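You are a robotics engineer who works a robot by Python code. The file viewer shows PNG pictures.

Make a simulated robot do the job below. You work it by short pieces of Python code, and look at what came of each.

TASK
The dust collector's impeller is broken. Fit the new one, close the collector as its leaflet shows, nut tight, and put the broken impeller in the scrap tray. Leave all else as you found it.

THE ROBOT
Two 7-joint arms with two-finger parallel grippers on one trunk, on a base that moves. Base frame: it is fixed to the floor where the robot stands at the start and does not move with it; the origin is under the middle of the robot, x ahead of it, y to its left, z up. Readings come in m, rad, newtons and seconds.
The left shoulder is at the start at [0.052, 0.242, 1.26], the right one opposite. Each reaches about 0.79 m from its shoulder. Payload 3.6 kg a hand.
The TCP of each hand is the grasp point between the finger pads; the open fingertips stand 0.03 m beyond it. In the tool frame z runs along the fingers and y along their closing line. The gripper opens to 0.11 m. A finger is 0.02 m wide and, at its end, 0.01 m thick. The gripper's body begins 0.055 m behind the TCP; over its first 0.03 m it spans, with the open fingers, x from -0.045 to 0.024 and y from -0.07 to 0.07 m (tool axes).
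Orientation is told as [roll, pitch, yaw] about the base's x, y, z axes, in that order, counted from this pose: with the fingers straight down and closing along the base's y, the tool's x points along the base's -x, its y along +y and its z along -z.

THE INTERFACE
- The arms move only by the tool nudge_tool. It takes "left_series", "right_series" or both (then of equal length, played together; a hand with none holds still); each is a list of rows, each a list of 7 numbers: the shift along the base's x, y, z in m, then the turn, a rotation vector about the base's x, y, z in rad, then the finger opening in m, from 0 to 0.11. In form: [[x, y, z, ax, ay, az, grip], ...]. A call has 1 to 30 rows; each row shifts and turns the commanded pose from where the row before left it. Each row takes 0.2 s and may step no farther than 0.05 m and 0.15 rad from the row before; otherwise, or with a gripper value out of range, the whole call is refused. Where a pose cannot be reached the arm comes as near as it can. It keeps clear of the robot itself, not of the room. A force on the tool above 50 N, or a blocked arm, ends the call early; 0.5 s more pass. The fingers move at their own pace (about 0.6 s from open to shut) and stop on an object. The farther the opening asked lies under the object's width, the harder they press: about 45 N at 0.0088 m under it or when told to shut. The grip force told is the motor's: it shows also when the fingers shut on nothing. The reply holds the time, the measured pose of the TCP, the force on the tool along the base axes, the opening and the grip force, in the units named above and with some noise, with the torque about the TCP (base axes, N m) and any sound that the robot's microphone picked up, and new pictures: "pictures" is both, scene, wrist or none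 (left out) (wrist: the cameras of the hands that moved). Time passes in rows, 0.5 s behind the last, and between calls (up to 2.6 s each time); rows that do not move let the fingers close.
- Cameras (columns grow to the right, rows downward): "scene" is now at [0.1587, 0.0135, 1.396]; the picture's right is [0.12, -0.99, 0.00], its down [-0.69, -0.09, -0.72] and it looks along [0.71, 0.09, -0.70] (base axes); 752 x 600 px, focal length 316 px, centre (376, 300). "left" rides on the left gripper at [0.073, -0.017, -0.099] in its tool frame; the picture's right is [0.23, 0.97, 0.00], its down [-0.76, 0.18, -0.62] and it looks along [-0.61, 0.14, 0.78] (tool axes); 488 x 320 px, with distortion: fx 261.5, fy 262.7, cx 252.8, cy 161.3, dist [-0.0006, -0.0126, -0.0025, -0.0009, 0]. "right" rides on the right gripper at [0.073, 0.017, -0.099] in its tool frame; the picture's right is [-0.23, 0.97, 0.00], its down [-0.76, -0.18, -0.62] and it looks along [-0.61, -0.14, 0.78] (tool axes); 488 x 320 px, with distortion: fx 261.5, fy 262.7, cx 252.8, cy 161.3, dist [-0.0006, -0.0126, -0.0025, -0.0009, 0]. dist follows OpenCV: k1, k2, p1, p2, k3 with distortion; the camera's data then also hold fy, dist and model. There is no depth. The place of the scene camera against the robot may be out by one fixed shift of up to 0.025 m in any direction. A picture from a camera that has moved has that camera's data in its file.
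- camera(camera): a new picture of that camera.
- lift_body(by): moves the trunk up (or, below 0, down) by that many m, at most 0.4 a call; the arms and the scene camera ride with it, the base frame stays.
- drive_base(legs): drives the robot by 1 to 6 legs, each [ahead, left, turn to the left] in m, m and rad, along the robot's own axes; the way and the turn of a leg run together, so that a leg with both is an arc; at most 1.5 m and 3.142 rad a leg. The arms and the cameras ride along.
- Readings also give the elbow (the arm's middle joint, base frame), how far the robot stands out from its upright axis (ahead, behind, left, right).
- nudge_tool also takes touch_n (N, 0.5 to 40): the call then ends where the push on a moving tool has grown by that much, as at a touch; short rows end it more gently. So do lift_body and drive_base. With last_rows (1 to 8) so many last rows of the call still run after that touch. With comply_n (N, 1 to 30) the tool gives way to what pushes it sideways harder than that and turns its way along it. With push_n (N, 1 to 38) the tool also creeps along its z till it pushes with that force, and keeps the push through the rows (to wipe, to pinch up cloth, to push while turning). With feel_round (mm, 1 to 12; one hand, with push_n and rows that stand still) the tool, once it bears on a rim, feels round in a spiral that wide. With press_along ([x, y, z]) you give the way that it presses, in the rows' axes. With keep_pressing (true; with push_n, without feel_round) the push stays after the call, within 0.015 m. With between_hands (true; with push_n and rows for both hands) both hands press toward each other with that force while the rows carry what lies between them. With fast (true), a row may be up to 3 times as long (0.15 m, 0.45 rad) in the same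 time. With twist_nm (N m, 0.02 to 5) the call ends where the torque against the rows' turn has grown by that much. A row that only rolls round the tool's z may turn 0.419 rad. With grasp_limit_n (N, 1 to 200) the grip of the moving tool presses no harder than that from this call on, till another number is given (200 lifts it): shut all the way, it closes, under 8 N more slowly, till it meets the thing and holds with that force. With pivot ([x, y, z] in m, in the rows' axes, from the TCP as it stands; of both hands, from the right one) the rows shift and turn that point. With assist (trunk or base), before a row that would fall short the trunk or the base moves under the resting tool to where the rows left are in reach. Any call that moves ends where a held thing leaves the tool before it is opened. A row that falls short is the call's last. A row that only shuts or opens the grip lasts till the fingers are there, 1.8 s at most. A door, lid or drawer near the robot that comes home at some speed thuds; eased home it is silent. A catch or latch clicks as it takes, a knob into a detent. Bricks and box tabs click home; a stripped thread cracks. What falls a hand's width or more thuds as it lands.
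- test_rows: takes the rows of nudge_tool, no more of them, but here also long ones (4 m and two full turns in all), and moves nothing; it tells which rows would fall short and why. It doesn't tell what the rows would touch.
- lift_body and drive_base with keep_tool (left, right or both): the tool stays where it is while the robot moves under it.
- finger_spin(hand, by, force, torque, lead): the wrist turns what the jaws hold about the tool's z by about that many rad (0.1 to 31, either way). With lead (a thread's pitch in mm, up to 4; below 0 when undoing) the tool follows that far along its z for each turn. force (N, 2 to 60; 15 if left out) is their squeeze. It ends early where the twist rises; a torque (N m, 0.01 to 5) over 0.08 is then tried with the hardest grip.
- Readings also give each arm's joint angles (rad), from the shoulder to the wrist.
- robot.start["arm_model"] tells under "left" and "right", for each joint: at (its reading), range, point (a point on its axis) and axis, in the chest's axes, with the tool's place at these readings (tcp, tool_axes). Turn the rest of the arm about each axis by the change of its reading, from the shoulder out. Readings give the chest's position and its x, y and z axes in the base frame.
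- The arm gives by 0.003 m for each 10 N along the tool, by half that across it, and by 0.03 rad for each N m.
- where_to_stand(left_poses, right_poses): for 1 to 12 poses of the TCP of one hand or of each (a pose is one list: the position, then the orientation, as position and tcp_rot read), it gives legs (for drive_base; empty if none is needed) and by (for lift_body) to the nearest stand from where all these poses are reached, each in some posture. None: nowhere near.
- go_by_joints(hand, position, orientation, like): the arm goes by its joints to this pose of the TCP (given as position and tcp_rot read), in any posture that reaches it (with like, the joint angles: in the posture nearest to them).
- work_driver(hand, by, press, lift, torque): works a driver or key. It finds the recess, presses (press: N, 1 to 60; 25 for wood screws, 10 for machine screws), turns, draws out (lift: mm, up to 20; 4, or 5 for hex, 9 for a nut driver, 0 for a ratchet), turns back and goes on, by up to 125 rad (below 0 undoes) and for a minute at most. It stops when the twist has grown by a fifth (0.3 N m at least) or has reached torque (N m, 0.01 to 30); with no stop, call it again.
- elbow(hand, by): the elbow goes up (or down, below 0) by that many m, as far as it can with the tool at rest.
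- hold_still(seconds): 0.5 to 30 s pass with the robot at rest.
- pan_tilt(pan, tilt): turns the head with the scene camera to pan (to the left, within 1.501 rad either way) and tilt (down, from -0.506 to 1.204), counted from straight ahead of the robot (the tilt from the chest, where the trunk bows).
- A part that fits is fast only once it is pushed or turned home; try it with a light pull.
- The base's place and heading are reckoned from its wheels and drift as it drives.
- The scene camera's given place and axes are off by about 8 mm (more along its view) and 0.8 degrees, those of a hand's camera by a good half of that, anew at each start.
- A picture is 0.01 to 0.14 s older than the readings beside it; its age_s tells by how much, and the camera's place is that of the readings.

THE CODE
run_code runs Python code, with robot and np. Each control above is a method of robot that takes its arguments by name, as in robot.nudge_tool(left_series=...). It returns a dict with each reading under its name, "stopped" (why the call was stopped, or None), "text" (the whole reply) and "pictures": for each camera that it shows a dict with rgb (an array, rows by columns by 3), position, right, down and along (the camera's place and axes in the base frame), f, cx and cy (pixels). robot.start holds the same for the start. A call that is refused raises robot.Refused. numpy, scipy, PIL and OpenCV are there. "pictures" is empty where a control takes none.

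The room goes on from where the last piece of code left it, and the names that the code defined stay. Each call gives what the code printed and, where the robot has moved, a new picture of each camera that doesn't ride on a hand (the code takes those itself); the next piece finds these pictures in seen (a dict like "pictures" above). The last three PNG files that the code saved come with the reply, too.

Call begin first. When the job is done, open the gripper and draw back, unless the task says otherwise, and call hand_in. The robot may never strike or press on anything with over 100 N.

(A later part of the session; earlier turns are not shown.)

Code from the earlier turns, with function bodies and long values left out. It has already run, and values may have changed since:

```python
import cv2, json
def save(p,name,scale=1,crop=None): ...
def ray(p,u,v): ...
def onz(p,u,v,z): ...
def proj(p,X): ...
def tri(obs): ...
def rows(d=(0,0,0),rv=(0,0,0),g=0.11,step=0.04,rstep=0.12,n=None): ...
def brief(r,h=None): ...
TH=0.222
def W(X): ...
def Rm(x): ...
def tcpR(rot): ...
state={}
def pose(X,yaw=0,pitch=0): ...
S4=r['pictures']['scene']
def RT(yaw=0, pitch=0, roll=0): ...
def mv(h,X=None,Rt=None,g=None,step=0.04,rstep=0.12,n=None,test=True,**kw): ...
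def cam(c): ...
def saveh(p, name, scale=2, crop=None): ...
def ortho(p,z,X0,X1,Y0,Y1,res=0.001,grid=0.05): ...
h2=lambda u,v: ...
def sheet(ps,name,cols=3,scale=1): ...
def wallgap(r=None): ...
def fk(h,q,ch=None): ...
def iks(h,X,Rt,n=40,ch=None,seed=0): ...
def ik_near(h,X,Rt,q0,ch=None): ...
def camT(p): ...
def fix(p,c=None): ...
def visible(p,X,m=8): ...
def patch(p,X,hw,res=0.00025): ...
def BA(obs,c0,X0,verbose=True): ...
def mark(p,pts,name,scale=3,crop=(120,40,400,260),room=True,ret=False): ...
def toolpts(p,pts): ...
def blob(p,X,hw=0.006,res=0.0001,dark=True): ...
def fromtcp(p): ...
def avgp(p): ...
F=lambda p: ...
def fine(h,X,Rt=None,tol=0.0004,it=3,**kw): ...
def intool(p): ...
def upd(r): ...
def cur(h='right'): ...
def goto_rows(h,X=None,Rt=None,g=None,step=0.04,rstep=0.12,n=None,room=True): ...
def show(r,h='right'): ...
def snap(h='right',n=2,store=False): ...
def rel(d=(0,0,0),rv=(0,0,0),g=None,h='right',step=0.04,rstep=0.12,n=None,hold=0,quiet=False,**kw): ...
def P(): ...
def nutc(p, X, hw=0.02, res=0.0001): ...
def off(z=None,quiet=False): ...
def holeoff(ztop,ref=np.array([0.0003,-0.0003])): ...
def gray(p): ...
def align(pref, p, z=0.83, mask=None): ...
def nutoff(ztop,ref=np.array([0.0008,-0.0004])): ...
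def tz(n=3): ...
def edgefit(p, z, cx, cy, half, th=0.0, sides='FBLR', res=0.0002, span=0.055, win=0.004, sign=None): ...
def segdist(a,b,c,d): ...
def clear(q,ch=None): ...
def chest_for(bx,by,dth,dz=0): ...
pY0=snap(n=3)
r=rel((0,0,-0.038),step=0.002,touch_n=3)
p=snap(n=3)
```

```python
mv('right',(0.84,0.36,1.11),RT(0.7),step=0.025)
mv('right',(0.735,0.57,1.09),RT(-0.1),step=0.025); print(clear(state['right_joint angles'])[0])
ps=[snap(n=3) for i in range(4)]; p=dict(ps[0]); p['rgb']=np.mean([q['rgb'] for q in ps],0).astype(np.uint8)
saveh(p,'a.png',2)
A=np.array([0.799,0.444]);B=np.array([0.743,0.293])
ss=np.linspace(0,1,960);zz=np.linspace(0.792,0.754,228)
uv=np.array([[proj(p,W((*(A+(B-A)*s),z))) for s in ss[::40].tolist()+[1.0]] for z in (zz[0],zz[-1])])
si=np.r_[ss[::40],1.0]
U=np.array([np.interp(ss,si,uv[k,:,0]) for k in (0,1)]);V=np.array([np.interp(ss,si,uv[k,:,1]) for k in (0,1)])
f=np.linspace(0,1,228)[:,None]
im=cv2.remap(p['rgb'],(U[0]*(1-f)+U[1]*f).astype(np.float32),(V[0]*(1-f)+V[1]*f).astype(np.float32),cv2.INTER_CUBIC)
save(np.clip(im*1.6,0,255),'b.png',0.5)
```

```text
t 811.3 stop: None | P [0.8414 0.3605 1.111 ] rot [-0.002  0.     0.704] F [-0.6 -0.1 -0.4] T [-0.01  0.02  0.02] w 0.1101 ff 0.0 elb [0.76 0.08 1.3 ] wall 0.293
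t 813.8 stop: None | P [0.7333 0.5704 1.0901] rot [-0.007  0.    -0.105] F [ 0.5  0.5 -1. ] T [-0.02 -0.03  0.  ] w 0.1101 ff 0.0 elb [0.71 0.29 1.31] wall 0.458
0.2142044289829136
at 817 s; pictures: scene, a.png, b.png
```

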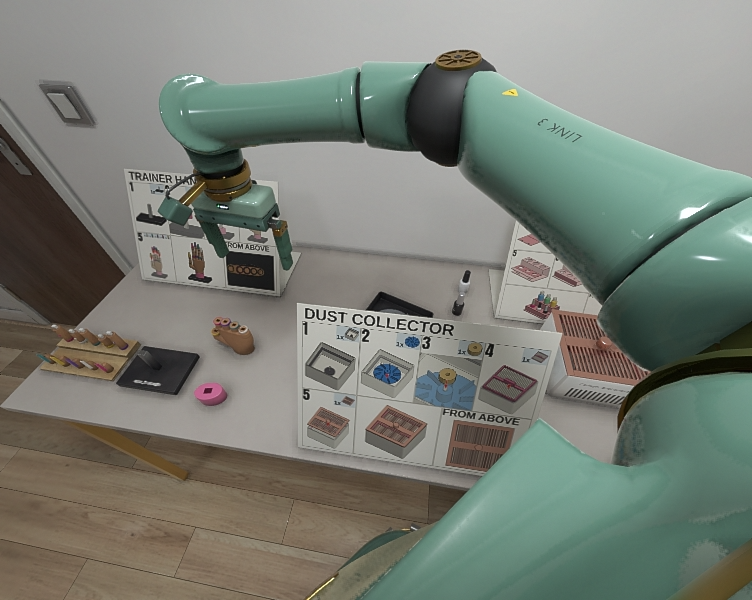

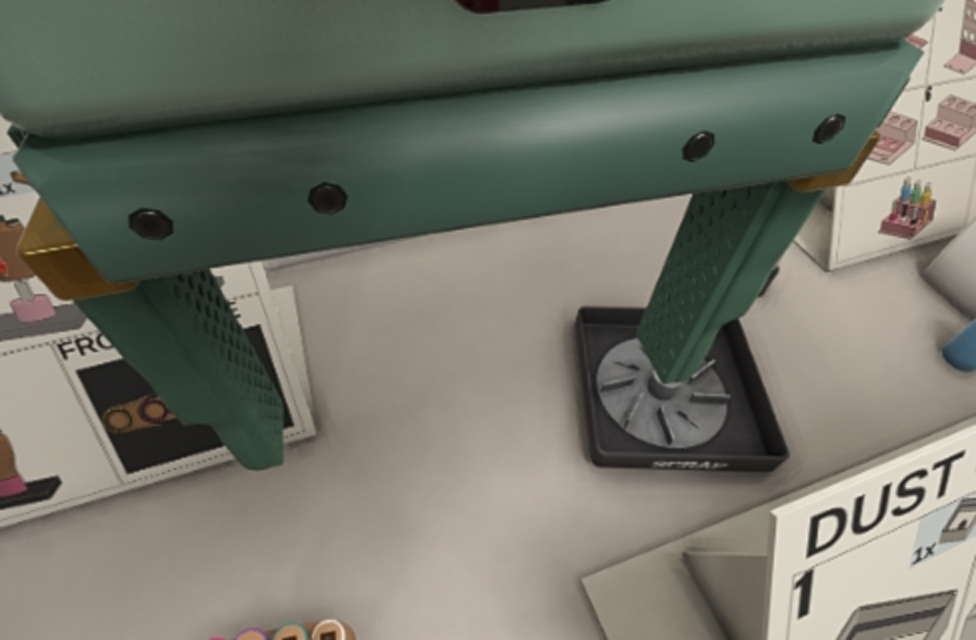

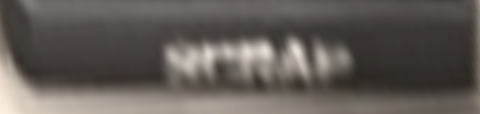

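```python
mv('right',(0.72,0.45,1.16),RT(0.4),step=0.025)
mv('right',(0.70,0.33,1.17),RT(0.8),step=0.025)
r=robot.lift_body(by=0.18); upd(r); show(r)
r=robot.drive_base(legs=[[0,0,-0.8],[-0.15,0,0]],touch_n=6); upd(r); show(r); print(Rm(r['robot x, y, heading'][:2]+[0]),r['robot x, y, heading'][2]-TH)
r=robot.pan_tilt(pan=-0.1,tilt=0.85); upd(r)
Sf=r['pictures']['scene']
save(np.vstack([ortho(q,0.76,0.48,1.16,-0.62,0.9,0.0012,0.1) for q in (S4,Sf)]),'a.png')
```

```text
t 818.2 stop: None | P [0.7203 0.449  1.1586] rot [ 0.006 -0.004  0.398] F [-0.2  0.2  0.7] T [ 0.01 -0.02  0.02] w 0.1101 ff 0.0 elb [0.75 0.16 1.34] wall 0.345
t 819.7 stop: None | P [0.702  0.3287 1.1702] rot [-0.004  0.005  0.803] F [ 0.  -0.4  0.4] T [0.01 0.01 0.01] w 0.1101 ff 0.0 elb [0.74 0.05 1.34] wall 0.272
t 822.4 stop: None | P [0.7013 0.3316 1.3504] rot [-0.005  0.006  0.802] F [ 0.1 -0.6 -0.4] T [-0.02  0.02  0.01] w 0.1101 ff 0.0 elb [0.73 0.04 1.52] wall 0.279
t 832.5 stop: None | P [ 0.4695 -0.0212  1.3506] rot [-0.006  0.005  0.01 ] F [-0.7  0.2  0.4] T [-0.03 -0.03  0.01] w 0.1101 ff 0.1 elb [ 0.29 -0.24  1.52] wall 0.275
[0.09152278 0.25377634 0.        ] 0.01100000000000001
at 834 s; pictures: scene, a.png
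```

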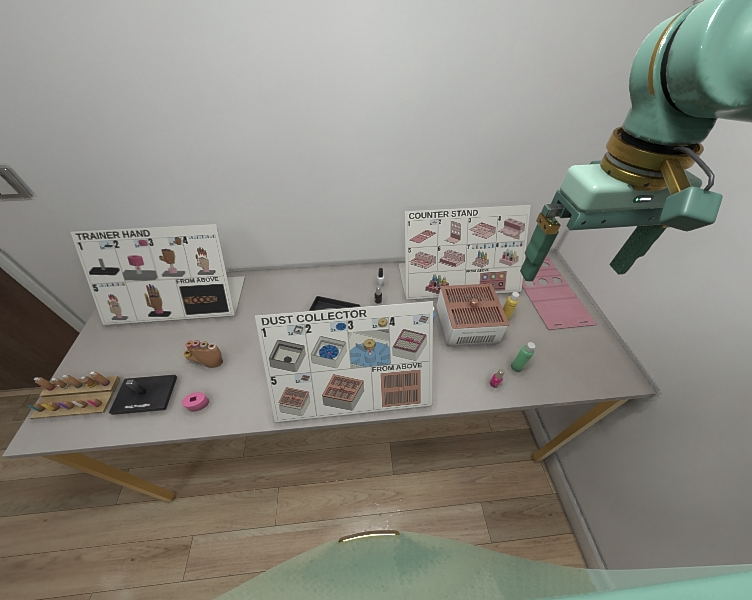

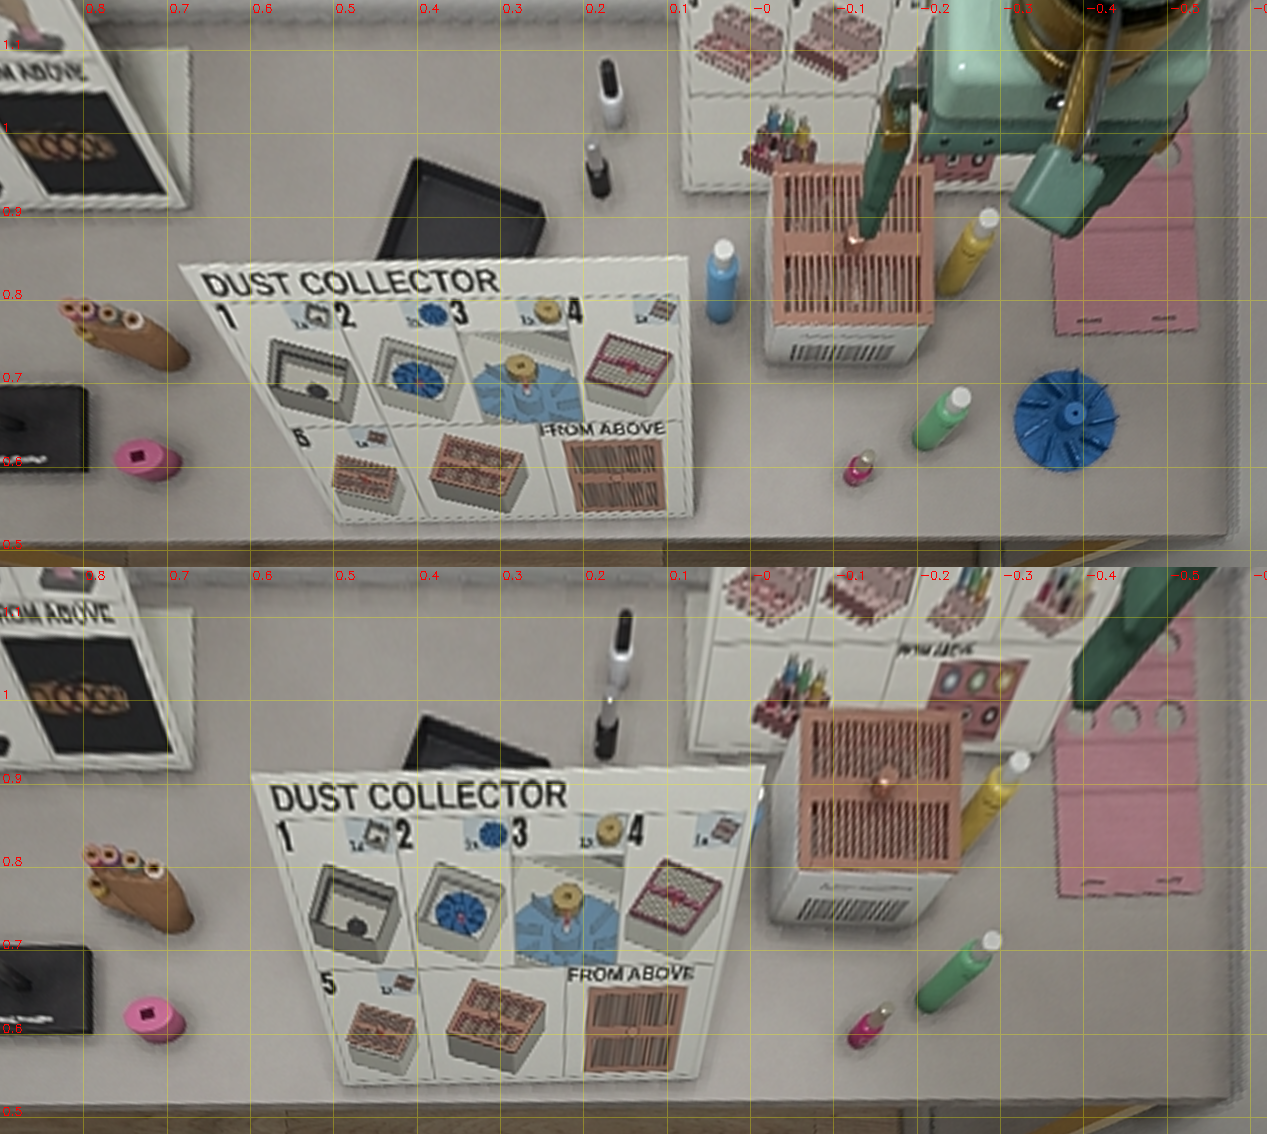

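Request:
hand_in()

```text
Handed in.
```

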